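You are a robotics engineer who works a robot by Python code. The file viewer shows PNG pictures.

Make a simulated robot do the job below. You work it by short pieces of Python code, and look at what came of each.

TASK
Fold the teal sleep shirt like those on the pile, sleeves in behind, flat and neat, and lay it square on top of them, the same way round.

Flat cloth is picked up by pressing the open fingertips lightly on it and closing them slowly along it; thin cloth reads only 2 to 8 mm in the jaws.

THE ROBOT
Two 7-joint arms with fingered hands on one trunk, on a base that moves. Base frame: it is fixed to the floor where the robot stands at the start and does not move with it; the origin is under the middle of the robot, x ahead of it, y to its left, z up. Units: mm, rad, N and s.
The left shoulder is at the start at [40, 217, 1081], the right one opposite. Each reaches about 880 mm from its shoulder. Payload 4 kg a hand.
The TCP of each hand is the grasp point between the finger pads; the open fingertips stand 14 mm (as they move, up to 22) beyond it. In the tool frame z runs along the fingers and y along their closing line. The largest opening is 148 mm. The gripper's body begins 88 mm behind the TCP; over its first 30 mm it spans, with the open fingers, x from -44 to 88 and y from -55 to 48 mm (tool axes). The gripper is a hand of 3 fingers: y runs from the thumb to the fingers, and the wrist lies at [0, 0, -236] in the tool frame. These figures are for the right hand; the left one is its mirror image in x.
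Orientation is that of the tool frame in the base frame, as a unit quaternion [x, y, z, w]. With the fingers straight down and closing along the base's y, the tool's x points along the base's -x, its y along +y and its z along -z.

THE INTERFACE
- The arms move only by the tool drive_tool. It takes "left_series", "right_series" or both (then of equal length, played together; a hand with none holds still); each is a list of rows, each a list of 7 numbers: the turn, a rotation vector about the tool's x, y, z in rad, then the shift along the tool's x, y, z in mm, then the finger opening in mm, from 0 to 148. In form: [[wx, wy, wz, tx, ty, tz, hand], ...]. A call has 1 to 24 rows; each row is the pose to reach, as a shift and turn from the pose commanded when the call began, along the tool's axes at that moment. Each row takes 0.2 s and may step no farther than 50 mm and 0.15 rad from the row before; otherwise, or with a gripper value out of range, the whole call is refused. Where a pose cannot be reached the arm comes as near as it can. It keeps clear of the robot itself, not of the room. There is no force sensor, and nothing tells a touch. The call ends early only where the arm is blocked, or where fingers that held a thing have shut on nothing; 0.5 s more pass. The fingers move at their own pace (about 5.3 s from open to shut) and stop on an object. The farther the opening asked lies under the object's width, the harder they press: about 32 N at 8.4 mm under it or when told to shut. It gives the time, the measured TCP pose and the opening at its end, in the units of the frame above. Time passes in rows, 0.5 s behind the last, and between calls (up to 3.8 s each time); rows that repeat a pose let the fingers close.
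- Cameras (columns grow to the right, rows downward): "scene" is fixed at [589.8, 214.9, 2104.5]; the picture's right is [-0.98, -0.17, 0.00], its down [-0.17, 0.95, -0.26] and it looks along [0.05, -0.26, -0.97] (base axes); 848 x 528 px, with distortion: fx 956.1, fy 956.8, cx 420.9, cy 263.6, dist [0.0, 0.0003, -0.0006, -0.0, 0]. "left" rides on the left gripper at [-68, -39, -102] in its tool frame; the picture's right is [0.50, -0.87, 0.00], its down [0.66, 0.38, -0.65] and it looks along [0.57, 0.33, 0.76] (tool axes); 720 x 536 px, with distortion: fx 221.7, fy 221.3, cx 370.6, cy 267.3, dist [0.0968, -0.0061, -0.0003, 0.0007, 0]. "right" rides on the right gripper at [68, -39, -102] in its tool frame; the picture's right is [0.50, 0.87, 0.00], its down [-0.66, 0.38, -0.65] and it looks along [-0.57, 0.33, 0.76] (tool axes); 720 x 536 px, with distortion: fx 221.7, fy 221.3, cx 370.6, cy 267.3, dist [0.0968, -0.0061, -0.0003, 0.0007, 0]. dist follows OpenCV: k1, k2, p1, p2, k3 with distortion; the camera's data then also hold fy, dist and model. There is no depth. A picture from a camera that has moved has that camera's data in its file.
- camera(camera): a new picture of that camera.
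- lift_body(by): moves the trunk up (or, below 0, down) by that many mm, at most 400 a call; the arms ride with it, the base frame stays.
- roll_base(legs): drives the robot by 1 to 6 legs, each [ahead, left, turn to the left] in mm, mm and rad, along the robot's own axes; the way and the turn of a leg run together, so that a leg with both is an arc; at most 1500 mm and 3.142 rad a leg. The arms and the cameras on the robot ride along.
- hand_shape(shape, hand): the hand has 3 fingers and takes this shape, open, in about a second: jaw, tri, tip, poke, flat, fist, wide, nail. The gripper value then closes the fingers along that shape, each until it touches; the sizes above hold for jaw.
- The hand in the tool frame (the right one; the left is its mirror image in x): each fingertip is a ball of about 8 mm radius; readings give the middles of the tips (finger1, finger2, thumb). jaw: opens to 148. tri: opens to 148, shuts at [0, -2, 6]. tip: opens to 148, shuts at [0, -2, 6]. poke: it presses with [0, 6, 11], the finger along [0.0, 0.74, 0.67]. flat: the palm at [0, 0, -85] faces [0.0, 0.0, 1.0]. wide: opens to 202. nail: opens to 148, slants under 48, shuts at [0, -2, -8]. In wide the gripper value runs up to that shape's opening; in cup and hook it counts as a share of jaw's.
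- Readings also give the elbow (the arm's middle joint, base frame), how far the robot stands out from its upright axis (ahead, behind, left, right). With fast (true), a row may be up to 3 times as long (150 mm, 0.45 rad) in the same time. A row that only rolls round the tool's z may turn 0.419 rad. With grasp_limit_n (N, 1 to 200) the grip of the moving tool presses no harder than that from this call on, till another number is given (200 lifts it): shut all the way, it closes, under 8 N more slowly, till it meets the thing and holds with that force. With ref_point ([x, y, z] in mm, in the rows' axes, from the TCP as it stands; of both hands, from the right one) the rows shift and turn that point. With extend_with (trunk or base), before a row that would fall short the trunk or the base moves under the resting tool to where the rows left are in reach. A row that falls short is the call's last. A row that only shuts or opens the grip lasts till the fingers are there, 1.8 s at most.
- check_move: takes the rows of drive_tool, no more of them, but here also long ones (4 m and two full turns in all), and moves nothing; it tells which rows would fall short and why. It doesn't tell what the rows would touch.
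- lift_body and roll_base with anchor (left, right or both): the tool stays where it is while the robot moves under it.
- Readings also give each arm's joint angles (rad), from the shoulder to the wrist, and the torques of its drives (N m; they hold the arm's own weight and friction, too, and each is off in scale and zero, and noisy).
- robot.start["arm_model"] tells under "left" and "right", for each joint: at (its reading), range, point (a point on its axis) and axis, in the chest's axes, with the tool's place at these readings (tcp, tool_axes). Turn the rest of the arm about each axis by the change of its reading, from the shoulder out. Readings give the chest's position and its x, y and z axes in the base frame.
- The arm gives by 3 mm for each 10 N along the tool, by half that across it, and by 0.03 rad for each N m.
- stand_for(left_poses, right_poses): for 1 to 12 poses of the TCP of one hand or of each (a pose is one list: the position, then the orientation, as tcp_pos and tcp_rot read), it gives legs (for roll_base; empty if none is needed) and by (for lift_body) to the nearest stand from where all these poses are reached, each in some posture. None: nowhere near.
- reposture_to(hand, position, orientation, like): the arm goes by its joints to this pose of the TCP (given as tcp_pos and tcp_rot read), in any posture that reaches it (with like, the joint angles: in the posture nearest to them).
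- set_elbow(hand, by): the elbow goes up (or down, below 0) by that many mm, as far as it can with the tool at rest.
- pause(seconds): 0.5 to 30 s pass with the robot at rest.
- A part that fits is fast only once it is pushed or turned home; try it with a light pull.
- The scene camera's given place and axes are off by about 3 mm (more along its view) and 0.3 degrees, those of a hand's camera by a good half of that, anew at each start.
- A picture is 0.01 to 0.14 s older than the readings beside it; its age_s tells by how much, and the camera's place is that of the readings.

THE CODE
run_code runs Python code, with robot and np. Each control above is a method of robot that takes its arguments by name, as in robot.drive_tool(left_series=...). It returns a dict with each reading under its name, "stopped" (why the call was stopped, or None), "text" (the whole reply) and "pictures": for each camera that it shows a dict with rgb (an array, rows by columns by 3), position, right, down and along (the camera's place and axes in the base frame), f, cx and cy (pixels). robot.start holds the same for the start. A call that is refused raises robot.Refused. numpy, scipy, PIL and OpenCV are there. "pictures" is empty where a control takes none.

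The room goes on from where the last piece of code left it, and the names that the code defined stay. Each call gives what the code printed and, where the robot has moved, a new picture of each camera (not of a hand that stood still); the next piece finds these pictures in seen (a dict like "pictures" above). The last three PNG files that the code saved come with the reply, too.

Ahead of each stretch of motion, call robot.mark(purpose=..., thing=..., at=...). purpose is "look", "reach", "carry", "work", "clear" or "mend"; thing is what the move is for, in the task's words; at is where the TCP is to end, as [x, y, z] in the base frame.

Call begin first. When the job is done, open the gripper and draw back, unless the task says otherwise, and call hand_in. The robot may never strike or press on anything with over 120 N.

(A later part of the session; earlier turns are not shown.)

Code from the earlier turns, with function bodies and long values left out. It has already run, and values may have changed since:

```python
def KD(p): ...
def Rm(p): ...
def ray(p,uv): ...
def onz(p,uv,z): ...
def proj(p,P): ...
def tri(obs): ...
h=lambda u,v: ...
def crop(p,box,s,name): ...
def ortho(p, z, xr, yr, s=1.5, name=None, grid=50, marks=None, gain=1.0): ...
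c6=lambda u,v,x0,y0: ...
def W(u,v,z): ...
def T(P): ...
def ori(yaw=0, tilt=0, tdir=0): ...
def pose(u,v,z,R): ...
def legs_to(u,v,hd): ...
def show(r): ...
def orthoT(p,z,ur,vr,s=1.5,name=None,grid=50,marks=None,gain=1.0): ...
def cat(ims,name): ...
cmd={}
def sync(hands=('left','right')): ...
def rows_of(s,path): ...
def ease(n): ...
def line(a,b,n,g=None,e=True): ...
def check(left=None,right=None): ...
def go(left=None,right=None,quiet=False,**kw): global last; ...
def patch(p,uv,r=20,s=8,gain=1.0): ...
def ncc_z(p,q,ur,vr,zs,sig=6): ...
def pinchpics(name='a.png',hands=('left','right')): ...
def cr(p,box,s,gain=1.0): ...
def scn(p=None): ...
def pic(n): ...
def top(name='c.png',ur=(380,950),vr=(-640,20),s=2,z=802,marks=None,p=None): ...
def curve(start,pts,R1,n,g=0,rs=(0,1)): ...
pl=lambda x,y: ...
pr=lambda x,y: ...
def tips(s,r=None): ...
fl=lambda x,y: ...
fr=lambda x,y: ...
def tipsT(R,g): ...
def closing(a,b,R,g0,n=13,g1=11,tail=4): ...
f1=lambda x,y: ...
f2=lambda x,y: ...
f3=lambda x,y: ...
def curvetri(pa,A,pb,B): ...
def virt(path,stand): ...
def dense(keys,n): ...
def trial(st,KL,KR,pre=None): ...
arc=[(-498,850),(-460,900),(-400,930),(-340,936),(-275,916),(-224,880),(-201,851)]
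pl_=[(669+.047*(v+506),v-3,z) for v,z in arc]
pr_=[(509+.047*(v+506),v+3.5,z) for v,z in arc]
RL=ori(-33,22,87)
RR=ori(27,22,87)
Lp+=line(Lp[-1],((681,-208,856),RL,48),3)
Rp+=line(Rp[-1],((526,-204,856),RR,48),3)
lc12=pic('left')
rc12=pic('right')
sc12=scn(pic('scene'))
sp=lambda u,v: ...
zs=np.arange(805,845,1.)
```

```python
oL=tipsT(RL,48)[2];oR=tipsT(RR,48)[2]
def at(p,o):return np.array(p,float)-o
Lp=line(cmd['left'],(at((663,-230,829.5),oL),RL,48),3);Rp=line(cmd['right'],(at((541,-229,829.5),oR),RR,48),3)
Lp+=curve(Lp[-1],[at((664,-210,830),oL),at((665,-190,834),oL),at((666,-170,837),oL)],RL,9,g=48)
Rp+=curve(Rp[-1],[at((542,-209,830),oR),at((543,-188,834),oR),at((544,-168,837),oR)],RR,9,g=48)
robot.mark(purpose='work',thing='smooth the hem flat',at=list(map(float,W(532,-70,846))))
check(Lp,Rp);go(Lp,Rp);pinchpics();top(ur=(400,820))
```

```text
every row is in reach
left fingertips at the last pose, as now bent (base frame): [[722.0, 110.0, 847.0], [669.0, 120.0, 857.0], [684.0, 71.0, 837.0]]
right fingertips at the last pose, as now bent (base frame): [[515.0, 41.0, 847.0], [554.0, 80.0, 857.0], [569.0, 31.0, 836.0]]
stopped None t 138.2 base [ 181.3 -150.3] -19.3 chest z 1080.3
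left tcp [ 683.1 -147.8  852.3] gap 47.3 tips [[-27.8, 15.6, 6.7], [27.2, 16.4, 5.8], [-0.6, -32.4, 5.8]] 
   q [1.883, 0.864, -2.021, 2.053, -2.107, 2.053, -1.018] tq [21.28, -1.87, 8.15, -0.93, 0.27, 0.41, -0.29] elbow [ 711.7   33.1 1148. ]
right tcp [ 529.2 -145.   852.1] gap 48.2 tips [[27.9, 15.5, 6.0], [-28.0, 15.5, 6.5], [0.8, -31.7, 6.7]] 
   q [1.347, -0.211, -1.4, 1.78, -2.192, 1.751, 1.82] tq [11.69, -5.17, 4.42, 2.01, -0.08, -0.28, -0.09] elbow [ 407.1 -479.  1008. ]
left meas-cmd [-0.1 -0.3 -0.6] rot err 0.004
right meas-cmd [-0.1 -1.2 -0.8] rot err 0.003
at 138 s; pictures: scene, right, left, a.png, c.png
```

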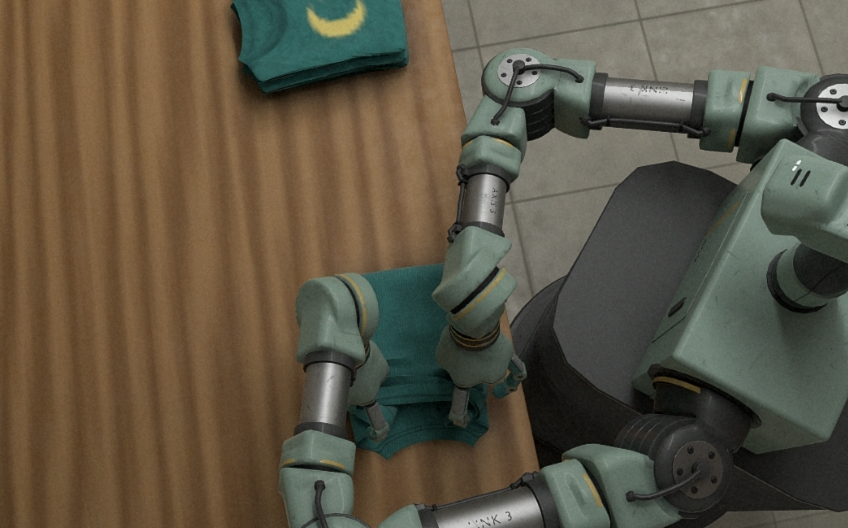

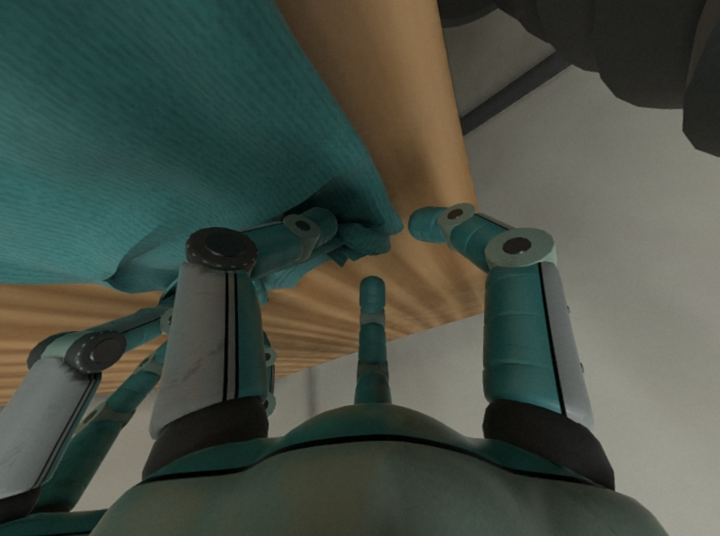

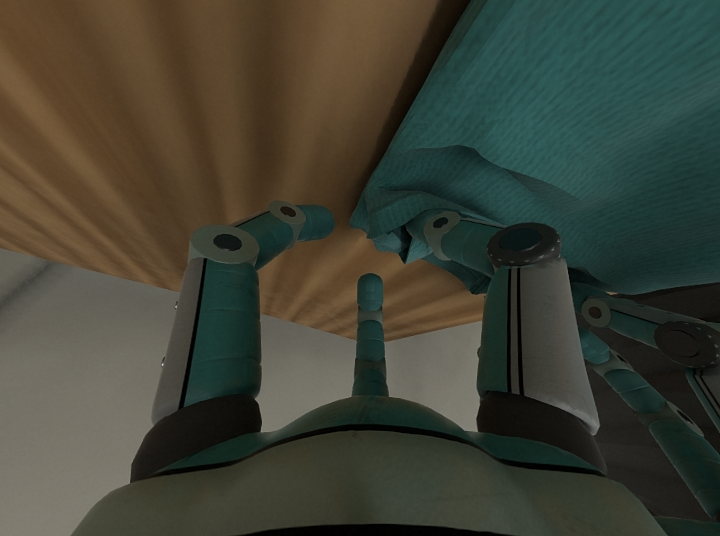

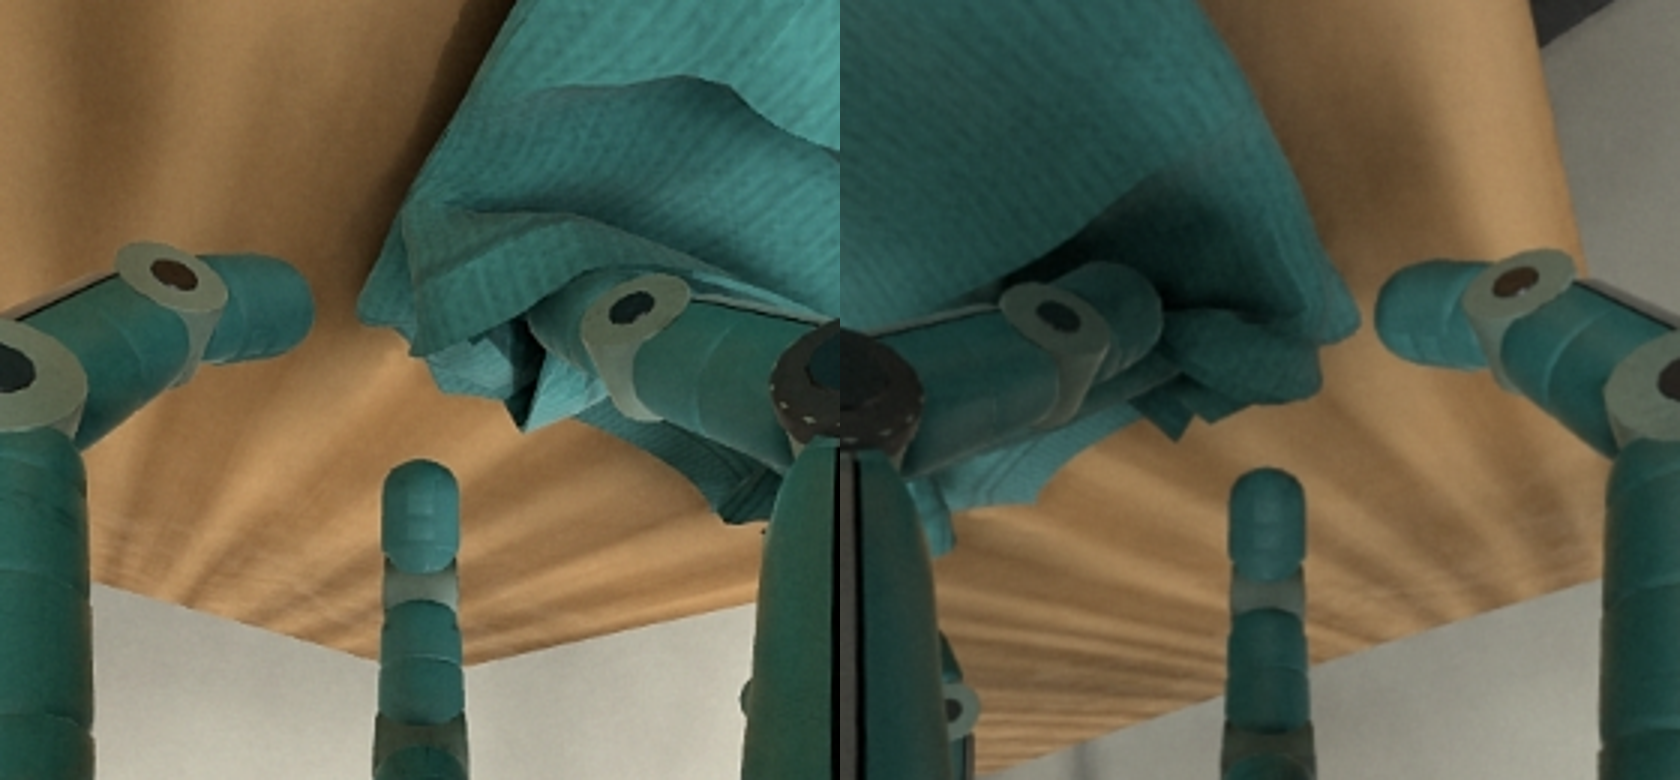

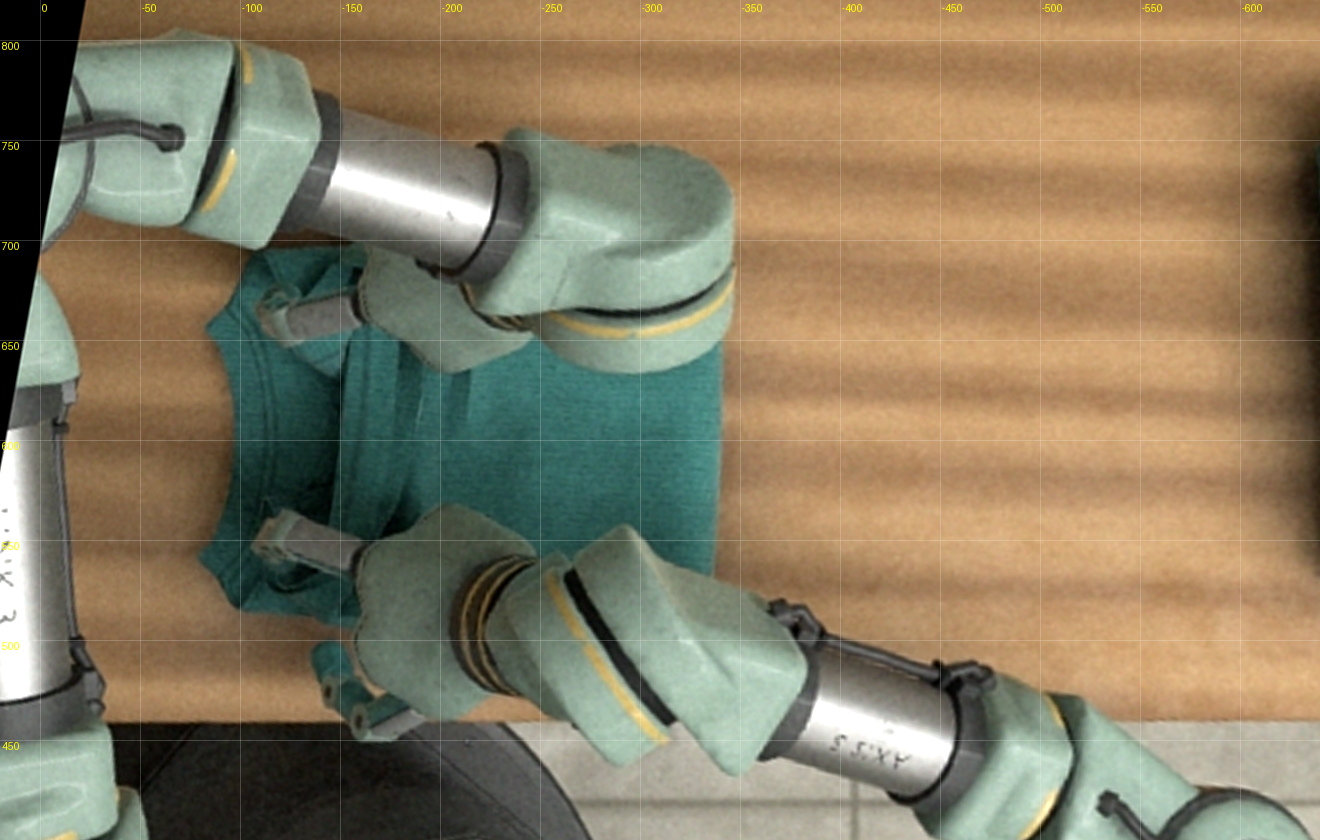

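```python
Lp=curve(cmd['left'],[at((667,-145,835),oL),at((668,-120,829),oL),at((669,-98,827),oL)],RL,9,g=48)
Rp=curve(cmd['right'],[at((545,-143,835),oR),at((546,-117,829),oR),at((547,-95,827),oR)],RR,9,g=48)
Lp+=curve(Lp[-1],[at((669,-96,845),oL),at((668,-125,880),oL)],RL,5,g=48);Rp+=curve(Rp[-1],[at((547,-94,845),oR),at((545,-122,880),oR)],RR,5,g=48)
check(Lp,Rp);go(Lp,Rp);top(ur=(400,820))
cat([cr(pic('left'),(280,60,600,340),3,2.0),cr(pic('right'),(140,60,460,340),3,1.4)],'b.png')
```

```text
every row is in reach
left fingertips at the last pose, as now bent (base frame): [[708.0, 153.0, 890.0], [655.0, 163.0, 900.0], [670.0, 114.0, 880.0]]
right fingertips at the last pose, as now bent (base frame): [[500.0, 84.0, 890.0], [539.0, 123.0, 900.0], [554.0, 74.0, 879.0]]
stopped None t 141.7 base [ 181.3 -150.3] -19.3 chest z 1079.9
left tcp [ 685.4 -102.6  895.9] gap 47.3 tips [[-27.8, 15.6, 6.7], [27.2, 16.4, 5.8], [-0.6, -32.4, 5.8]] 
   q [2.049, 0.988, -2.07, 2.133, -2.107, 2.161, -1.143] tq [18.71, -4.14, 8.68, -1.22, 0.32, 0.38, -0.27] elbow [ 696.6   84.6 1171. ]
right tcp [529.9 -98.4 895.2] gap 48.2 tips [[27.9, 15.5, 6.0], [-28.0, 15.5, 6.5], [0.8, -31.7, 6.7]] 
   q [1.412, -0.344, -1.332, 1.712, -2.185, 1.813, 1.866] tq [11.85, -4.41, 4.69, 1.59, 0.03, -0.2, -0.15] elbow [ 427.2 -436.3 1034.9]
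left meas-cmd [ 0.2 -0.2 -0. ] rot err 0.004
right meas-cmd [-0.4 -0.7 -0.7] rot err 0.002
at 142 s; pictures: scene, right, left, c.png, b.png
```

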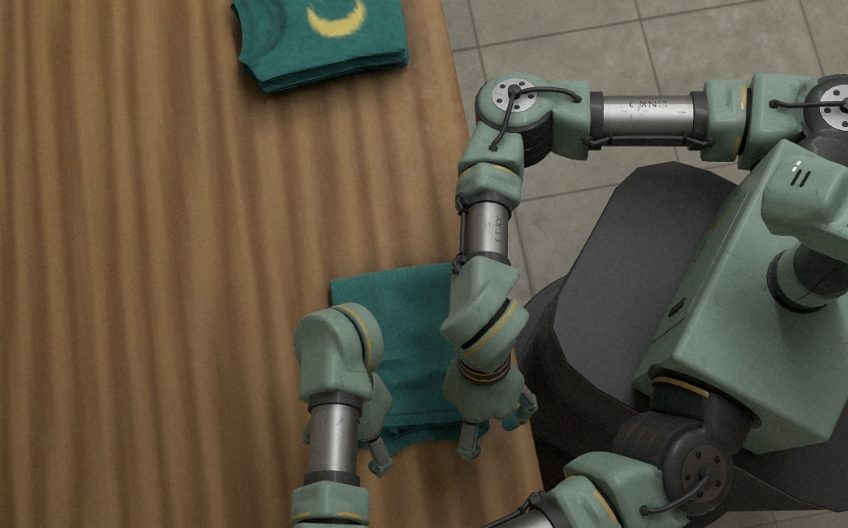

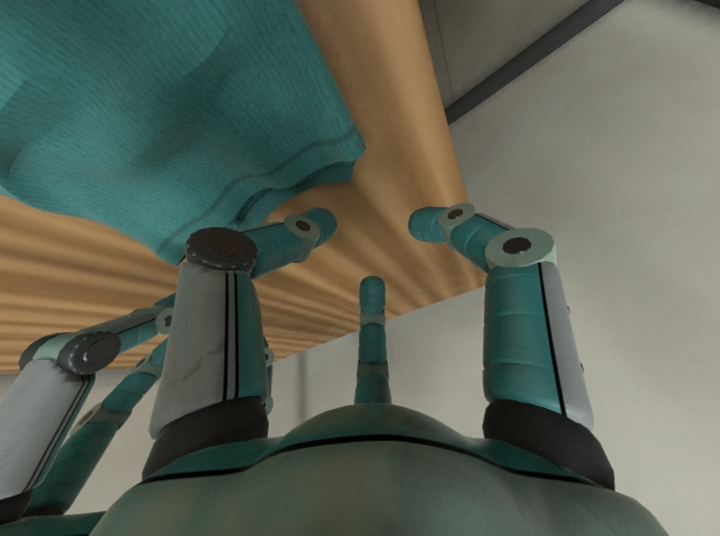

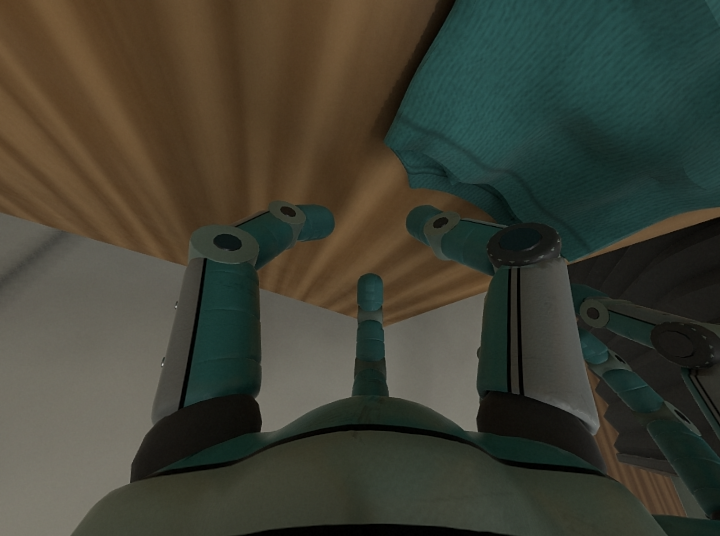

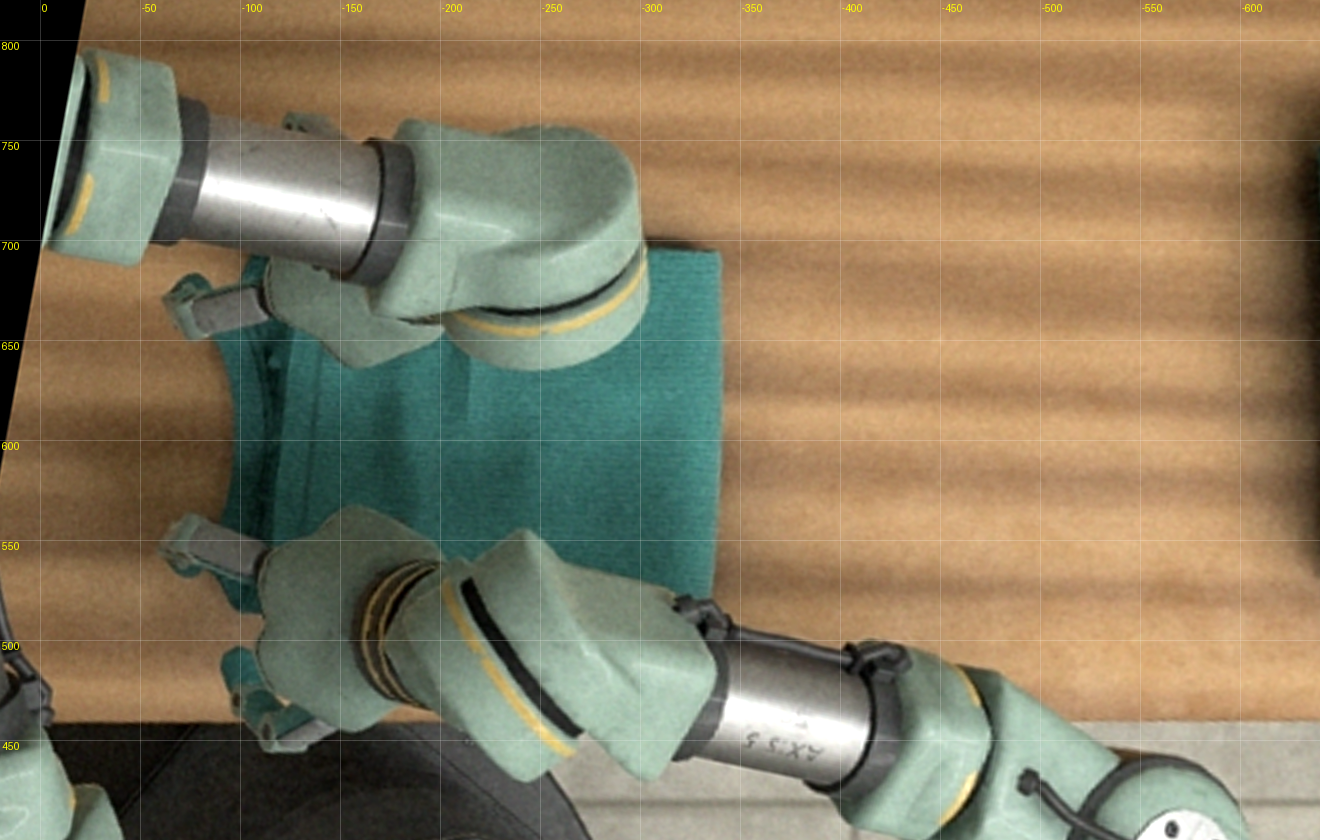

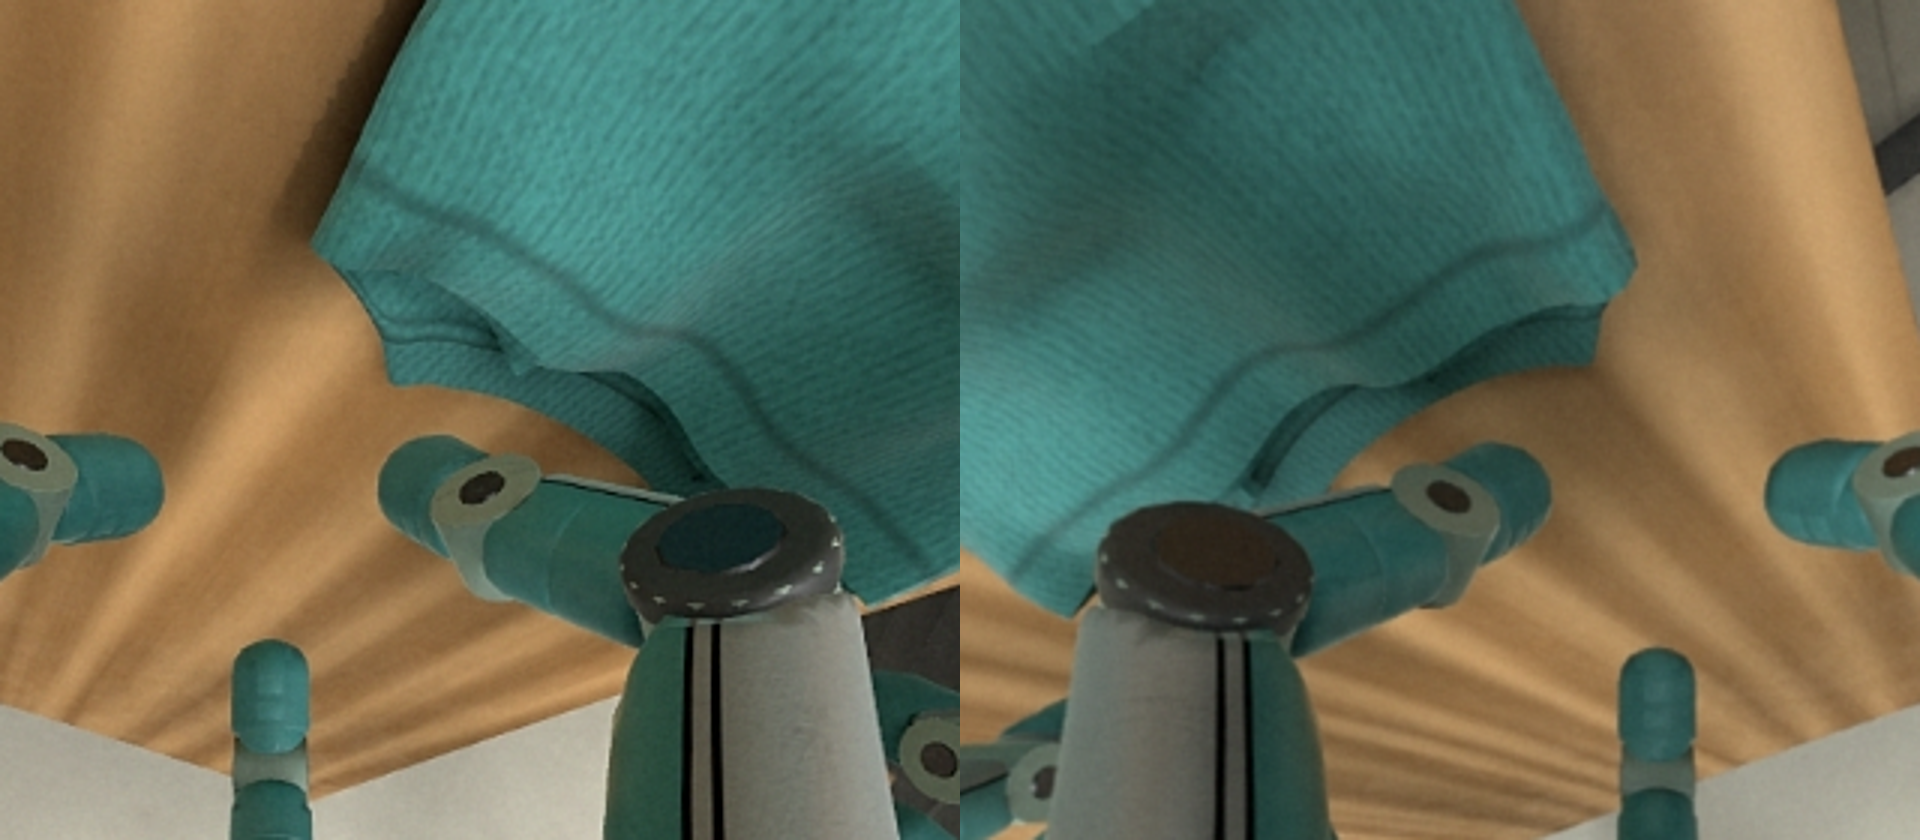

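```python
print(cmd)
p=pic('scene')
from PIL import Image
Image.fromarray(p['rgb']).resize((1696,1056),Image.LANCZOS).save('scene_now.png')
```

```text
{'left': (array([ 685.2, -102.4,  895.9]), Rotation.from_matrix(array([[-1. ,  0.2, -0.1],
                            [ 0.2,  0.9,  0.4],
                            [ 0.2,  0.3, -0.9]])), 48), 'right': (array([530.2, -97.7, 895.9]), Rotation.from_matrix(array([[-0.7, -0.7, -0.1],
                            [-0.7,  0.6,  0.4],
                            [-0.2,  0.3, -0.9]])), 48)}
at 142 s; pictures: scene_now.png
```

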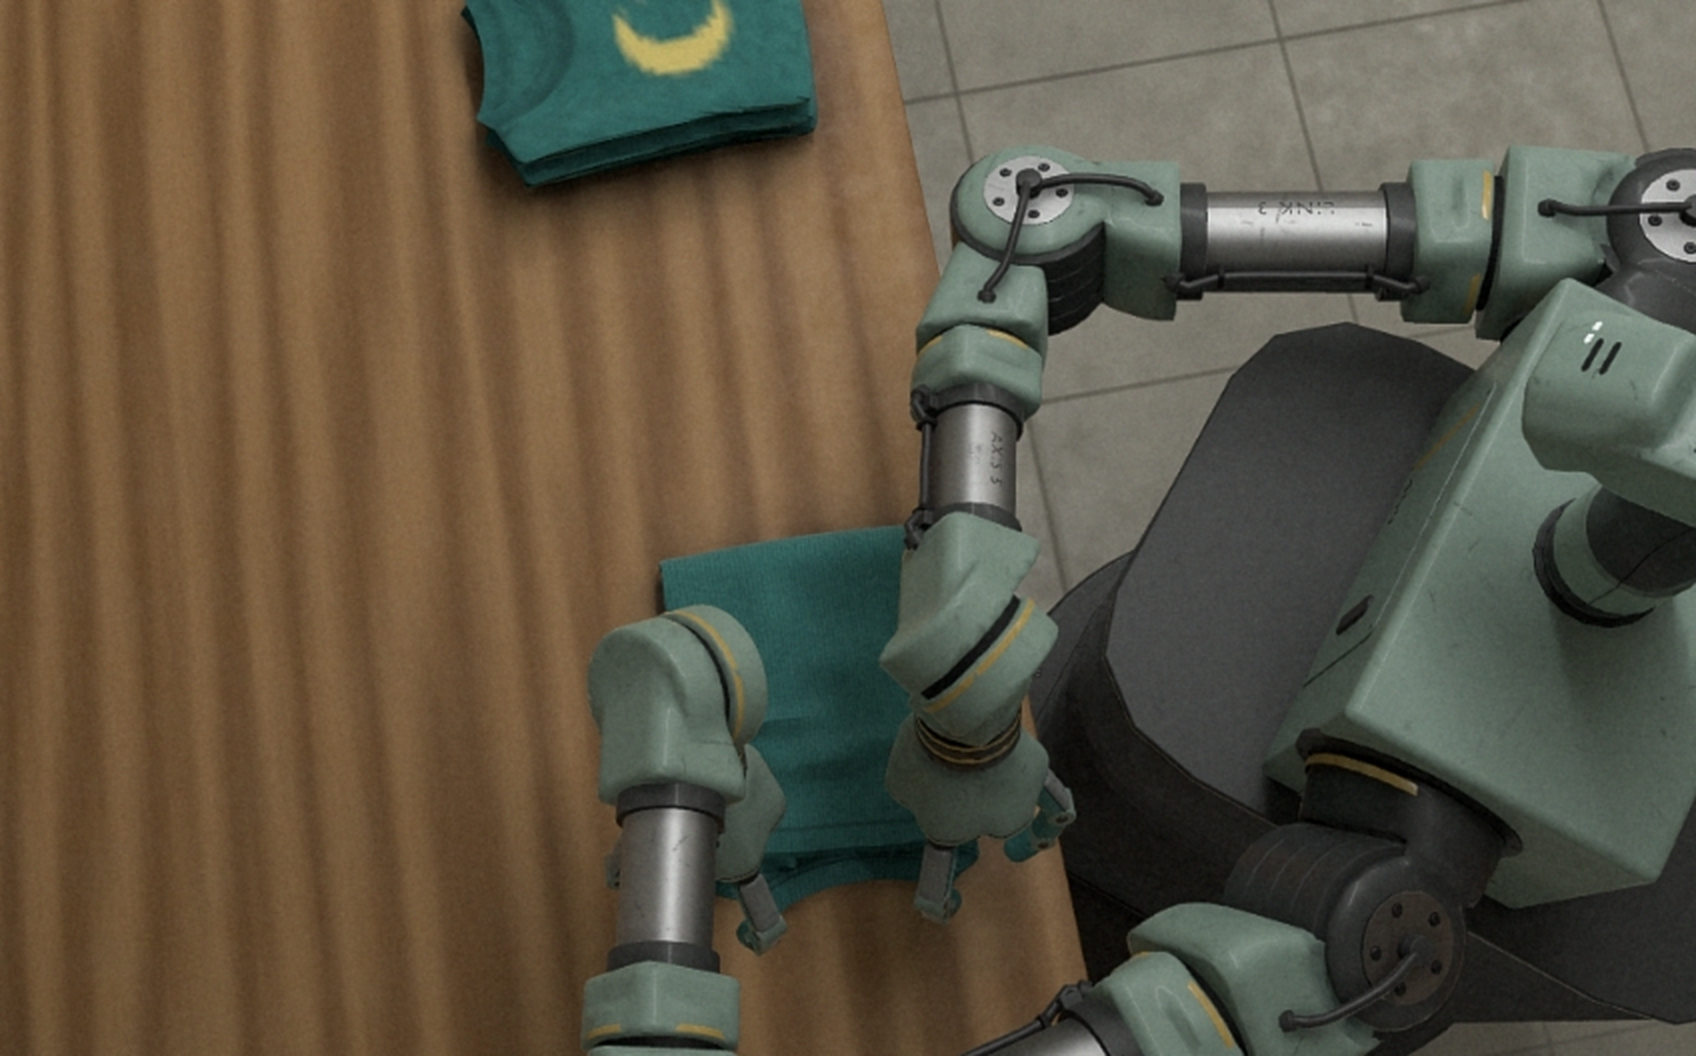

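```python
RL0=ori(-32,7,88);RR0=ori(28,7,88)
oL=tipsT(RL0,48);oR=tipsT(RR0,48);print(oL.round(1),oR.round(1))
iL2=int(np.argmax(oL[:,1]));iR2=int(np.argmax(oR[:,1]));print(iL2,iR2)
I2L=np.array([674,-305,815.]);I2R=np.array([523,-300,815.])
hL=at(I2L+[0,-4,36],oL[iL2]);hR=at(I2R+[0,-4,36],oR[iR2]);print(hL,hR)
Lp=curve(cmd['left'],[(cmd['left'][0]+hL)/2+[0,-10,10],hL],RL0,8,g=48)
Rp=curve(cmd['right'],[(cmd['right'][0]+hR)/2+[0,-10,10],hR],RR0,8,g=48)
for a,b in zip(Lp,Rp):print(a[0].round(),b[0].round(), round((a[0]+tipsT(a[1],48))[:,2].min()-8,1))
r=check(Lp,Rp)
# look ahead: grasp + lift
gL=at(I2L,oL[iL2]);gR=at(I2R,oR[iR2])
r=check(Lp+[(gL,RL0,48),(np.array([680,-300,950]),ori(-32),0),(np.array([680,-290,1110]),ori(-32),0)],Rp+[(gR,RR0,48),(np.array([516,-295,950]),ori(28),0),(np.array([516,-285,1110]),ori(28),0)])
```

```text
[[-15.   28.8  -2.6]
 [ 32.   -0.4  -6. ]
 [-16.9 -26.2  -9.3]] [[-32.    1.8  -6. ]
 [ 17.   27.7  -2.6]
 [ 15.1 -27.3  -9.3]]
0 1
[ 689.  -337.8  853.6] [ 506.  -331.7  853.6]
[ 685. -120.  895.] [ 529. -115.  895.] 871.8
[ 686. -148.  894.] [ 526. -143.  894.] 871.2
[ 686. -184.  891.] [ 523. -178.  891.] 869.5
[ 687. -222.  886.] [ 519. -217.  886.] 865.4
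[ 688. -260.  878.] [ 515. -255.  878.] 858.2
[ 688. -294.  868.] [ 511. -289.  868.] 849.3
[ 689. -321.  859.] [ 508. -315.  859.] 841.3
[ 689. -338.  854.] [ 506. -332.  854.] 836.2
every row is in reach
left fingertips at the last pose, as now bent (base frame): [[794.0, -67.0, 848.0], [740.0, -56.0, 851.0], [757.0, -108.0, 844.0]]
right fingertips at the last pose, as now bent (base frame): [[559.0, -146.0, 847.0], [596.0, -104.0, 850.0], [613.0, -157.0, 844.0]]
every row is in reach
left fingertips at the last pose, as now bent (base frame): [[769.0, -26.0, 1104.0], [715.0, -15.0, 1104.0], [731.0, -67.0, 1104.0]]
right fingertips at the last pose, as now bent (base frame): [[552.0, -99.0, 1103.0], [590.0, -57.0, 1103.0], [607.0, -110.0, 1103.0]]
at 142 s; pictures: scene
```

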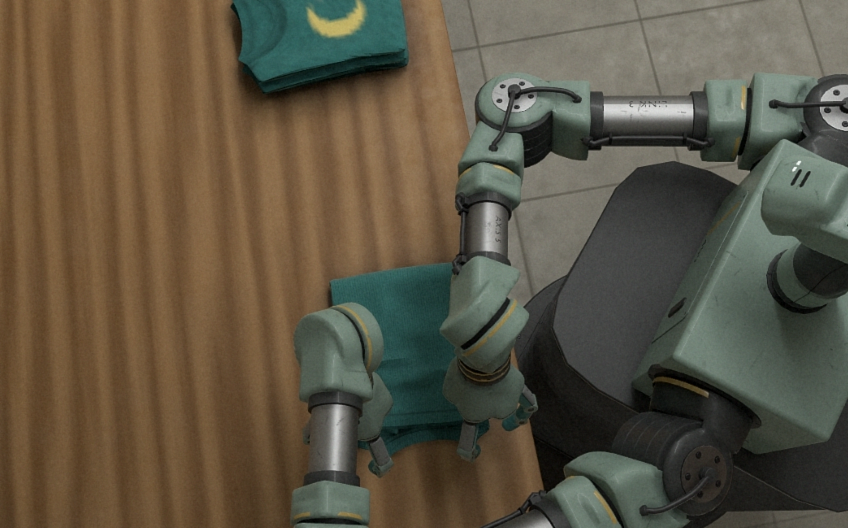

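```python
robot.mark(purpose='reach',thing='folded teal sleep shirt, fold end corners',at=list(map(float,W(*gL))))
go(Lp,Rp)
PL1=pic('left');PR1=pic('right');PS1=pic('scene')
cat([cr(PL1,(150,90,600,480),2,1.7),cr(PR1,(150,90,600,480),2,1.15)],'a.png')
top('c.png',ur=(430,800),vr=(-420,-40),s=2.5,z=812,p=PS1)
```

```text
stopped None t 143.8 base [ 181.3 -150.3] -19.3 chest z 1079.8
left tcp [ 688.6 -337.9  853.2] gap 47.3 tips [[-27.8, 15.6, 6.7], [27.2, 16.4, 5.8], [-0.6, -32.4, 5.8]] 
   q [1.724, 0.552, -1.777, 1.649, -2.039, 1.885, -0.962] tq [25.58, -0.6, 9.9, -0.59, 0.07, 0.0, -0.29] elbow [ 708.7  -87.3 1124. ]
right tcp [ 505.7 -332.5  852.7] gap 48.2 tips [[27.9, 15.5, 6.0], [-28.0, 15.5, 6.5], [0.8, -31.7, 6.7]] 
   q [1.525, 0.134, -1.491, 1.918, -2.142, 1.881, 1.571] tq [13.85, -3.66, 4.35, 0.86, -0.04, -0.1, -0.07] elbow [ 345.  -589.3 1066. ]
left meas-cmd [-0.4 -0.1 -0.4] rot err 0.004
right meas-cmd [-0.4 -0.8 -0.9] rot err 0.004
at 144 s; pictures: scene, right, left, a.png, c.png
```

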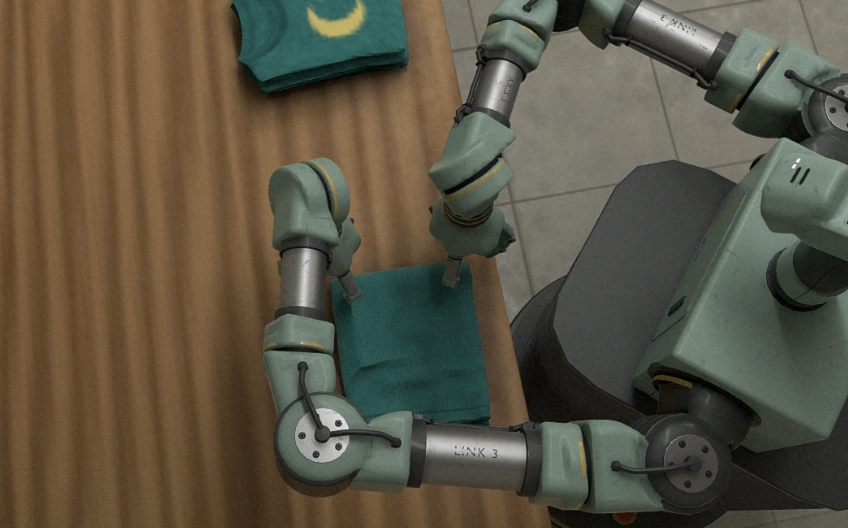

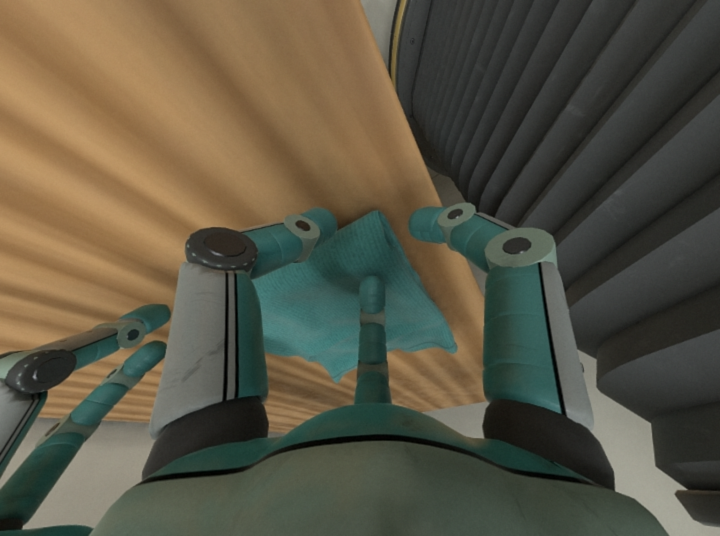

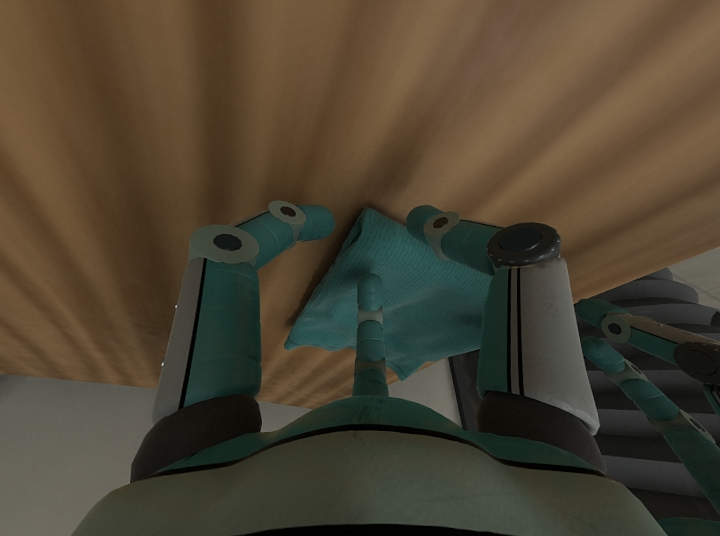

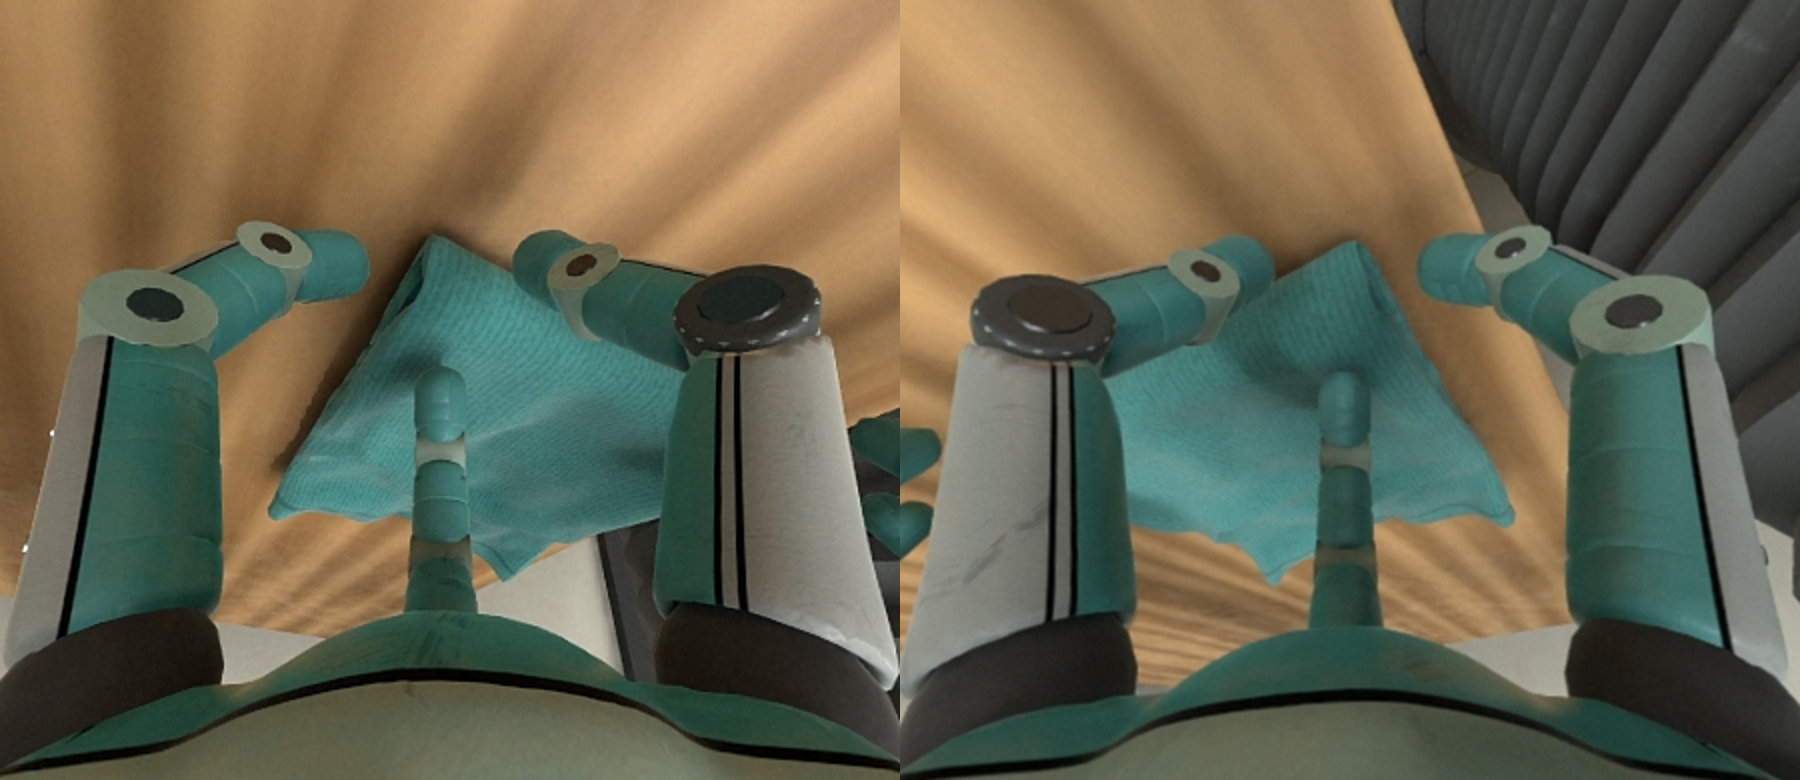

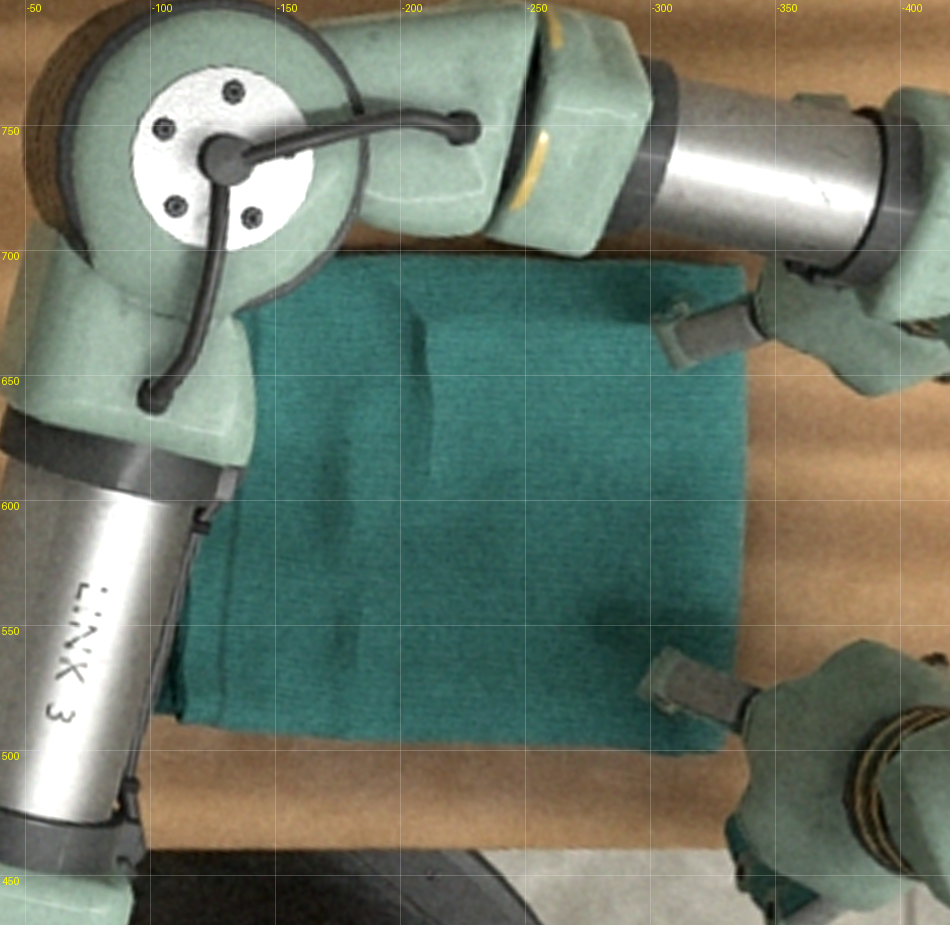

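```python
print(T(PL1['position']),T(PR1['position']))
for z in (802,808,814,820):
    print(z,T(onz(PL1,(366.5,207.5),z)).round(1),T(onz(PR1,(378.5,210),z)).round(1))
S=scn(PS1)
fc=proj(S,W(693,-337,812))[0];nc=proj(S,W(499.5,-329,812))[0]
X,e=tri([(PL1,(366.5,207.5)),(S,fc)]);print(T(X),e)
X,e=tri([(PR1,(378.5,210)),(S,nc)]);print(T(X),e)
a=orthoT(PL1,810,(600,740),(-390,-250),5,'l.png',grid=20,gain=1.7)
b=orthoT(PR1,810,(460,600),(-390,-250),5,'r.png',grid=20,gain=1.15)
cat([Image.open('l.png'),Image.open('r.png')],'b.png')
cat([cr(PL1,(310,190,420,290),8,2.2),cr(PR1,(320,190,430,290),8,1.4)],'a.png')
import os;os.remove('l.png');os.remove('r.png')
```

```text
[ 725.4 -418.2  946.4] [ 463.5 -410.8  946.6]
802 [ 693.9 -333.3  802. ] [ 499.5 -324.9  802. ]
808 [ 695.2 -336.8  808. ] [ 498.  -328.5  808. ]
814 [ 696.5 -340.3  814. ] [ 496.6 -332.1  814. ]
820 [ 697.8 -343.9  820. ] [ 495.1 -335.6  820. ]
[ 694.2 -337.6  808.8] [1.1, 1.1]
[ 498.5 -329.5  809.2] [0.8, 0.8]
at 144 s; pictures: b.png, a.png
```

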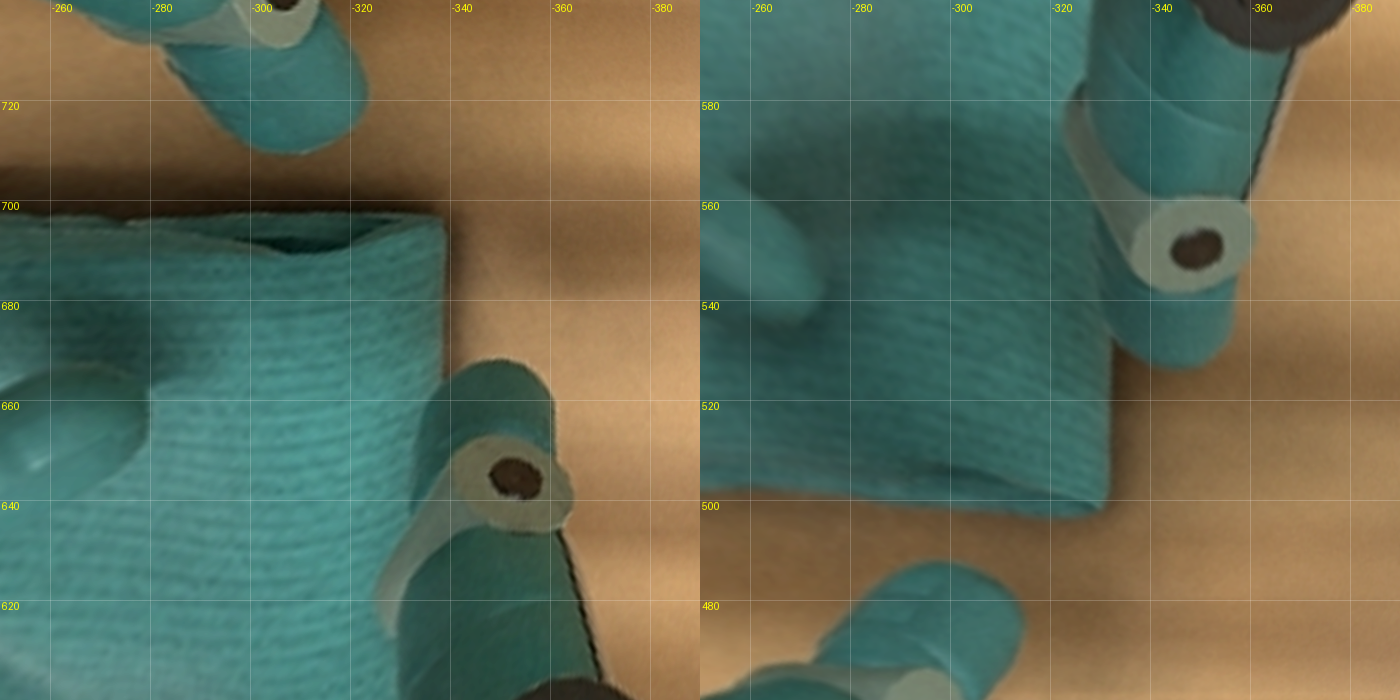

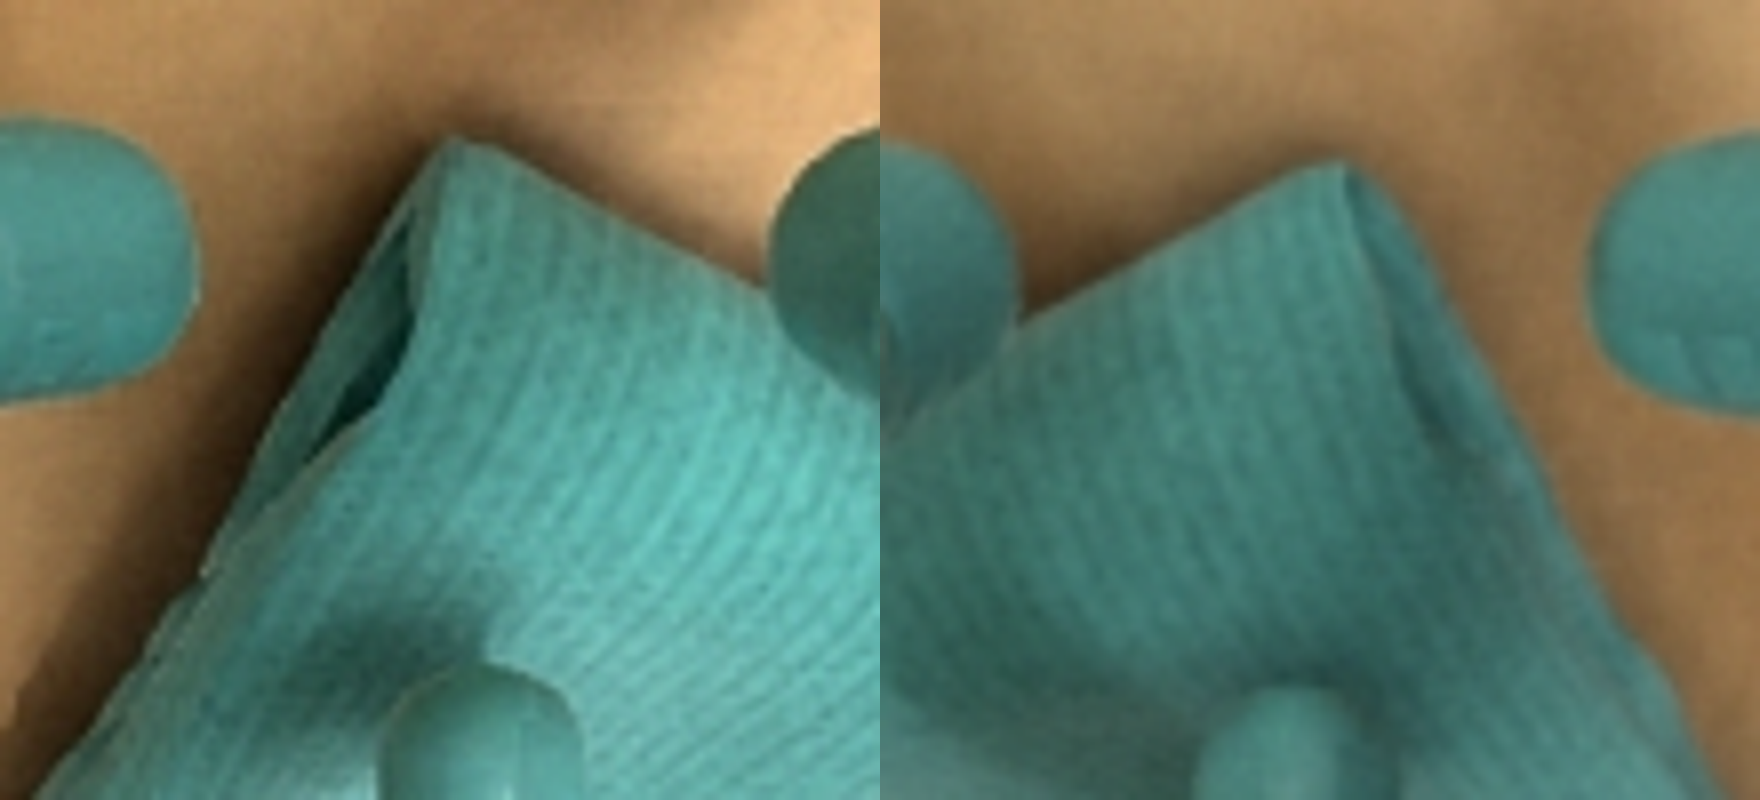

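```python
I2L=np.array([676,-307,815.3]);I2R=np.array([520,-300,815.5])
gL=at(I2L,oL[iL2]);gR=at(I2R,oR[iR2])
print((gL+oL).round(1),(gR+oR).round(1))
go(line(cmd['left'],(gL,RL0,48),5,g=48),line(cmd['right'],(gR,RR0,48),5,g=48))
print(tips('left').round(1),tips('right').round(1))
PL2=pic('left');PR2=pic('right')
cat([cr(PL2,(270,160,470,340),4.4,2.0),cr(PR2,(270,160,470,340),4.4,1.3)],'a.png')
```

```text
[[ 676.  -307.   815.3]
 [ 723.  -336.2  811.9]
 [ 674.1 -362.   808.5]] [[ 471.1 -325.8  812.1]
 [ 520.  -300.   815.5]
 [ 518.1 -355.   808.7]]
stopped None t 145.5 base [ 181.3 -150.3] -19.3 chest z 1079.9
left tcp [ 690.4 -336.3  819. ] gap 47.5 tips [[-27.8, 15.6, 6.7], [27.6, 15.8, 6.6], [-0.6, -32.4, 5.8]] 
   q [1.66, 0.553, -1.789, 1.642, -2.066, 1.829, -0.935] tq [24.15, -0.66, 8.01, -0.84, -0.01, -0.11, -0.31] elbow [ 710.6  -88.  1103. ]
right tcp [ 502.8 -328.   819.1] gap 48.4 tips [[27.9, 15.5, 6.0], [-28.2, 14.8, 5.1], [0.8, -31.7, 6.7]] 
   q [1.463, 0.131, -1.536, 1.929, -2.199, 1.838, 1.602] tq [11.85, -2.88, 3.35, 1.57, 0.03, -0.09, -0.15] elbow [ 344.7 -587.1 1042. ]
left meas-cmd [-0.6 -0.5  1.1] rot err 0.002
right meas-cmd [-0.2 -0.4  1. ] rot err 0.005
[[ 722.3 -337.   812.3]
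 [ 675.4 -307.7  815.8]
 [ 673.8 -363.2  809.8]] [[ 471.  -326.6  813. ]
 [ 520.9 -301.4  817.3]
 [ 517.  -355.4  809.2]]
at 145 s; pictures: scene, right, left, a.png
```

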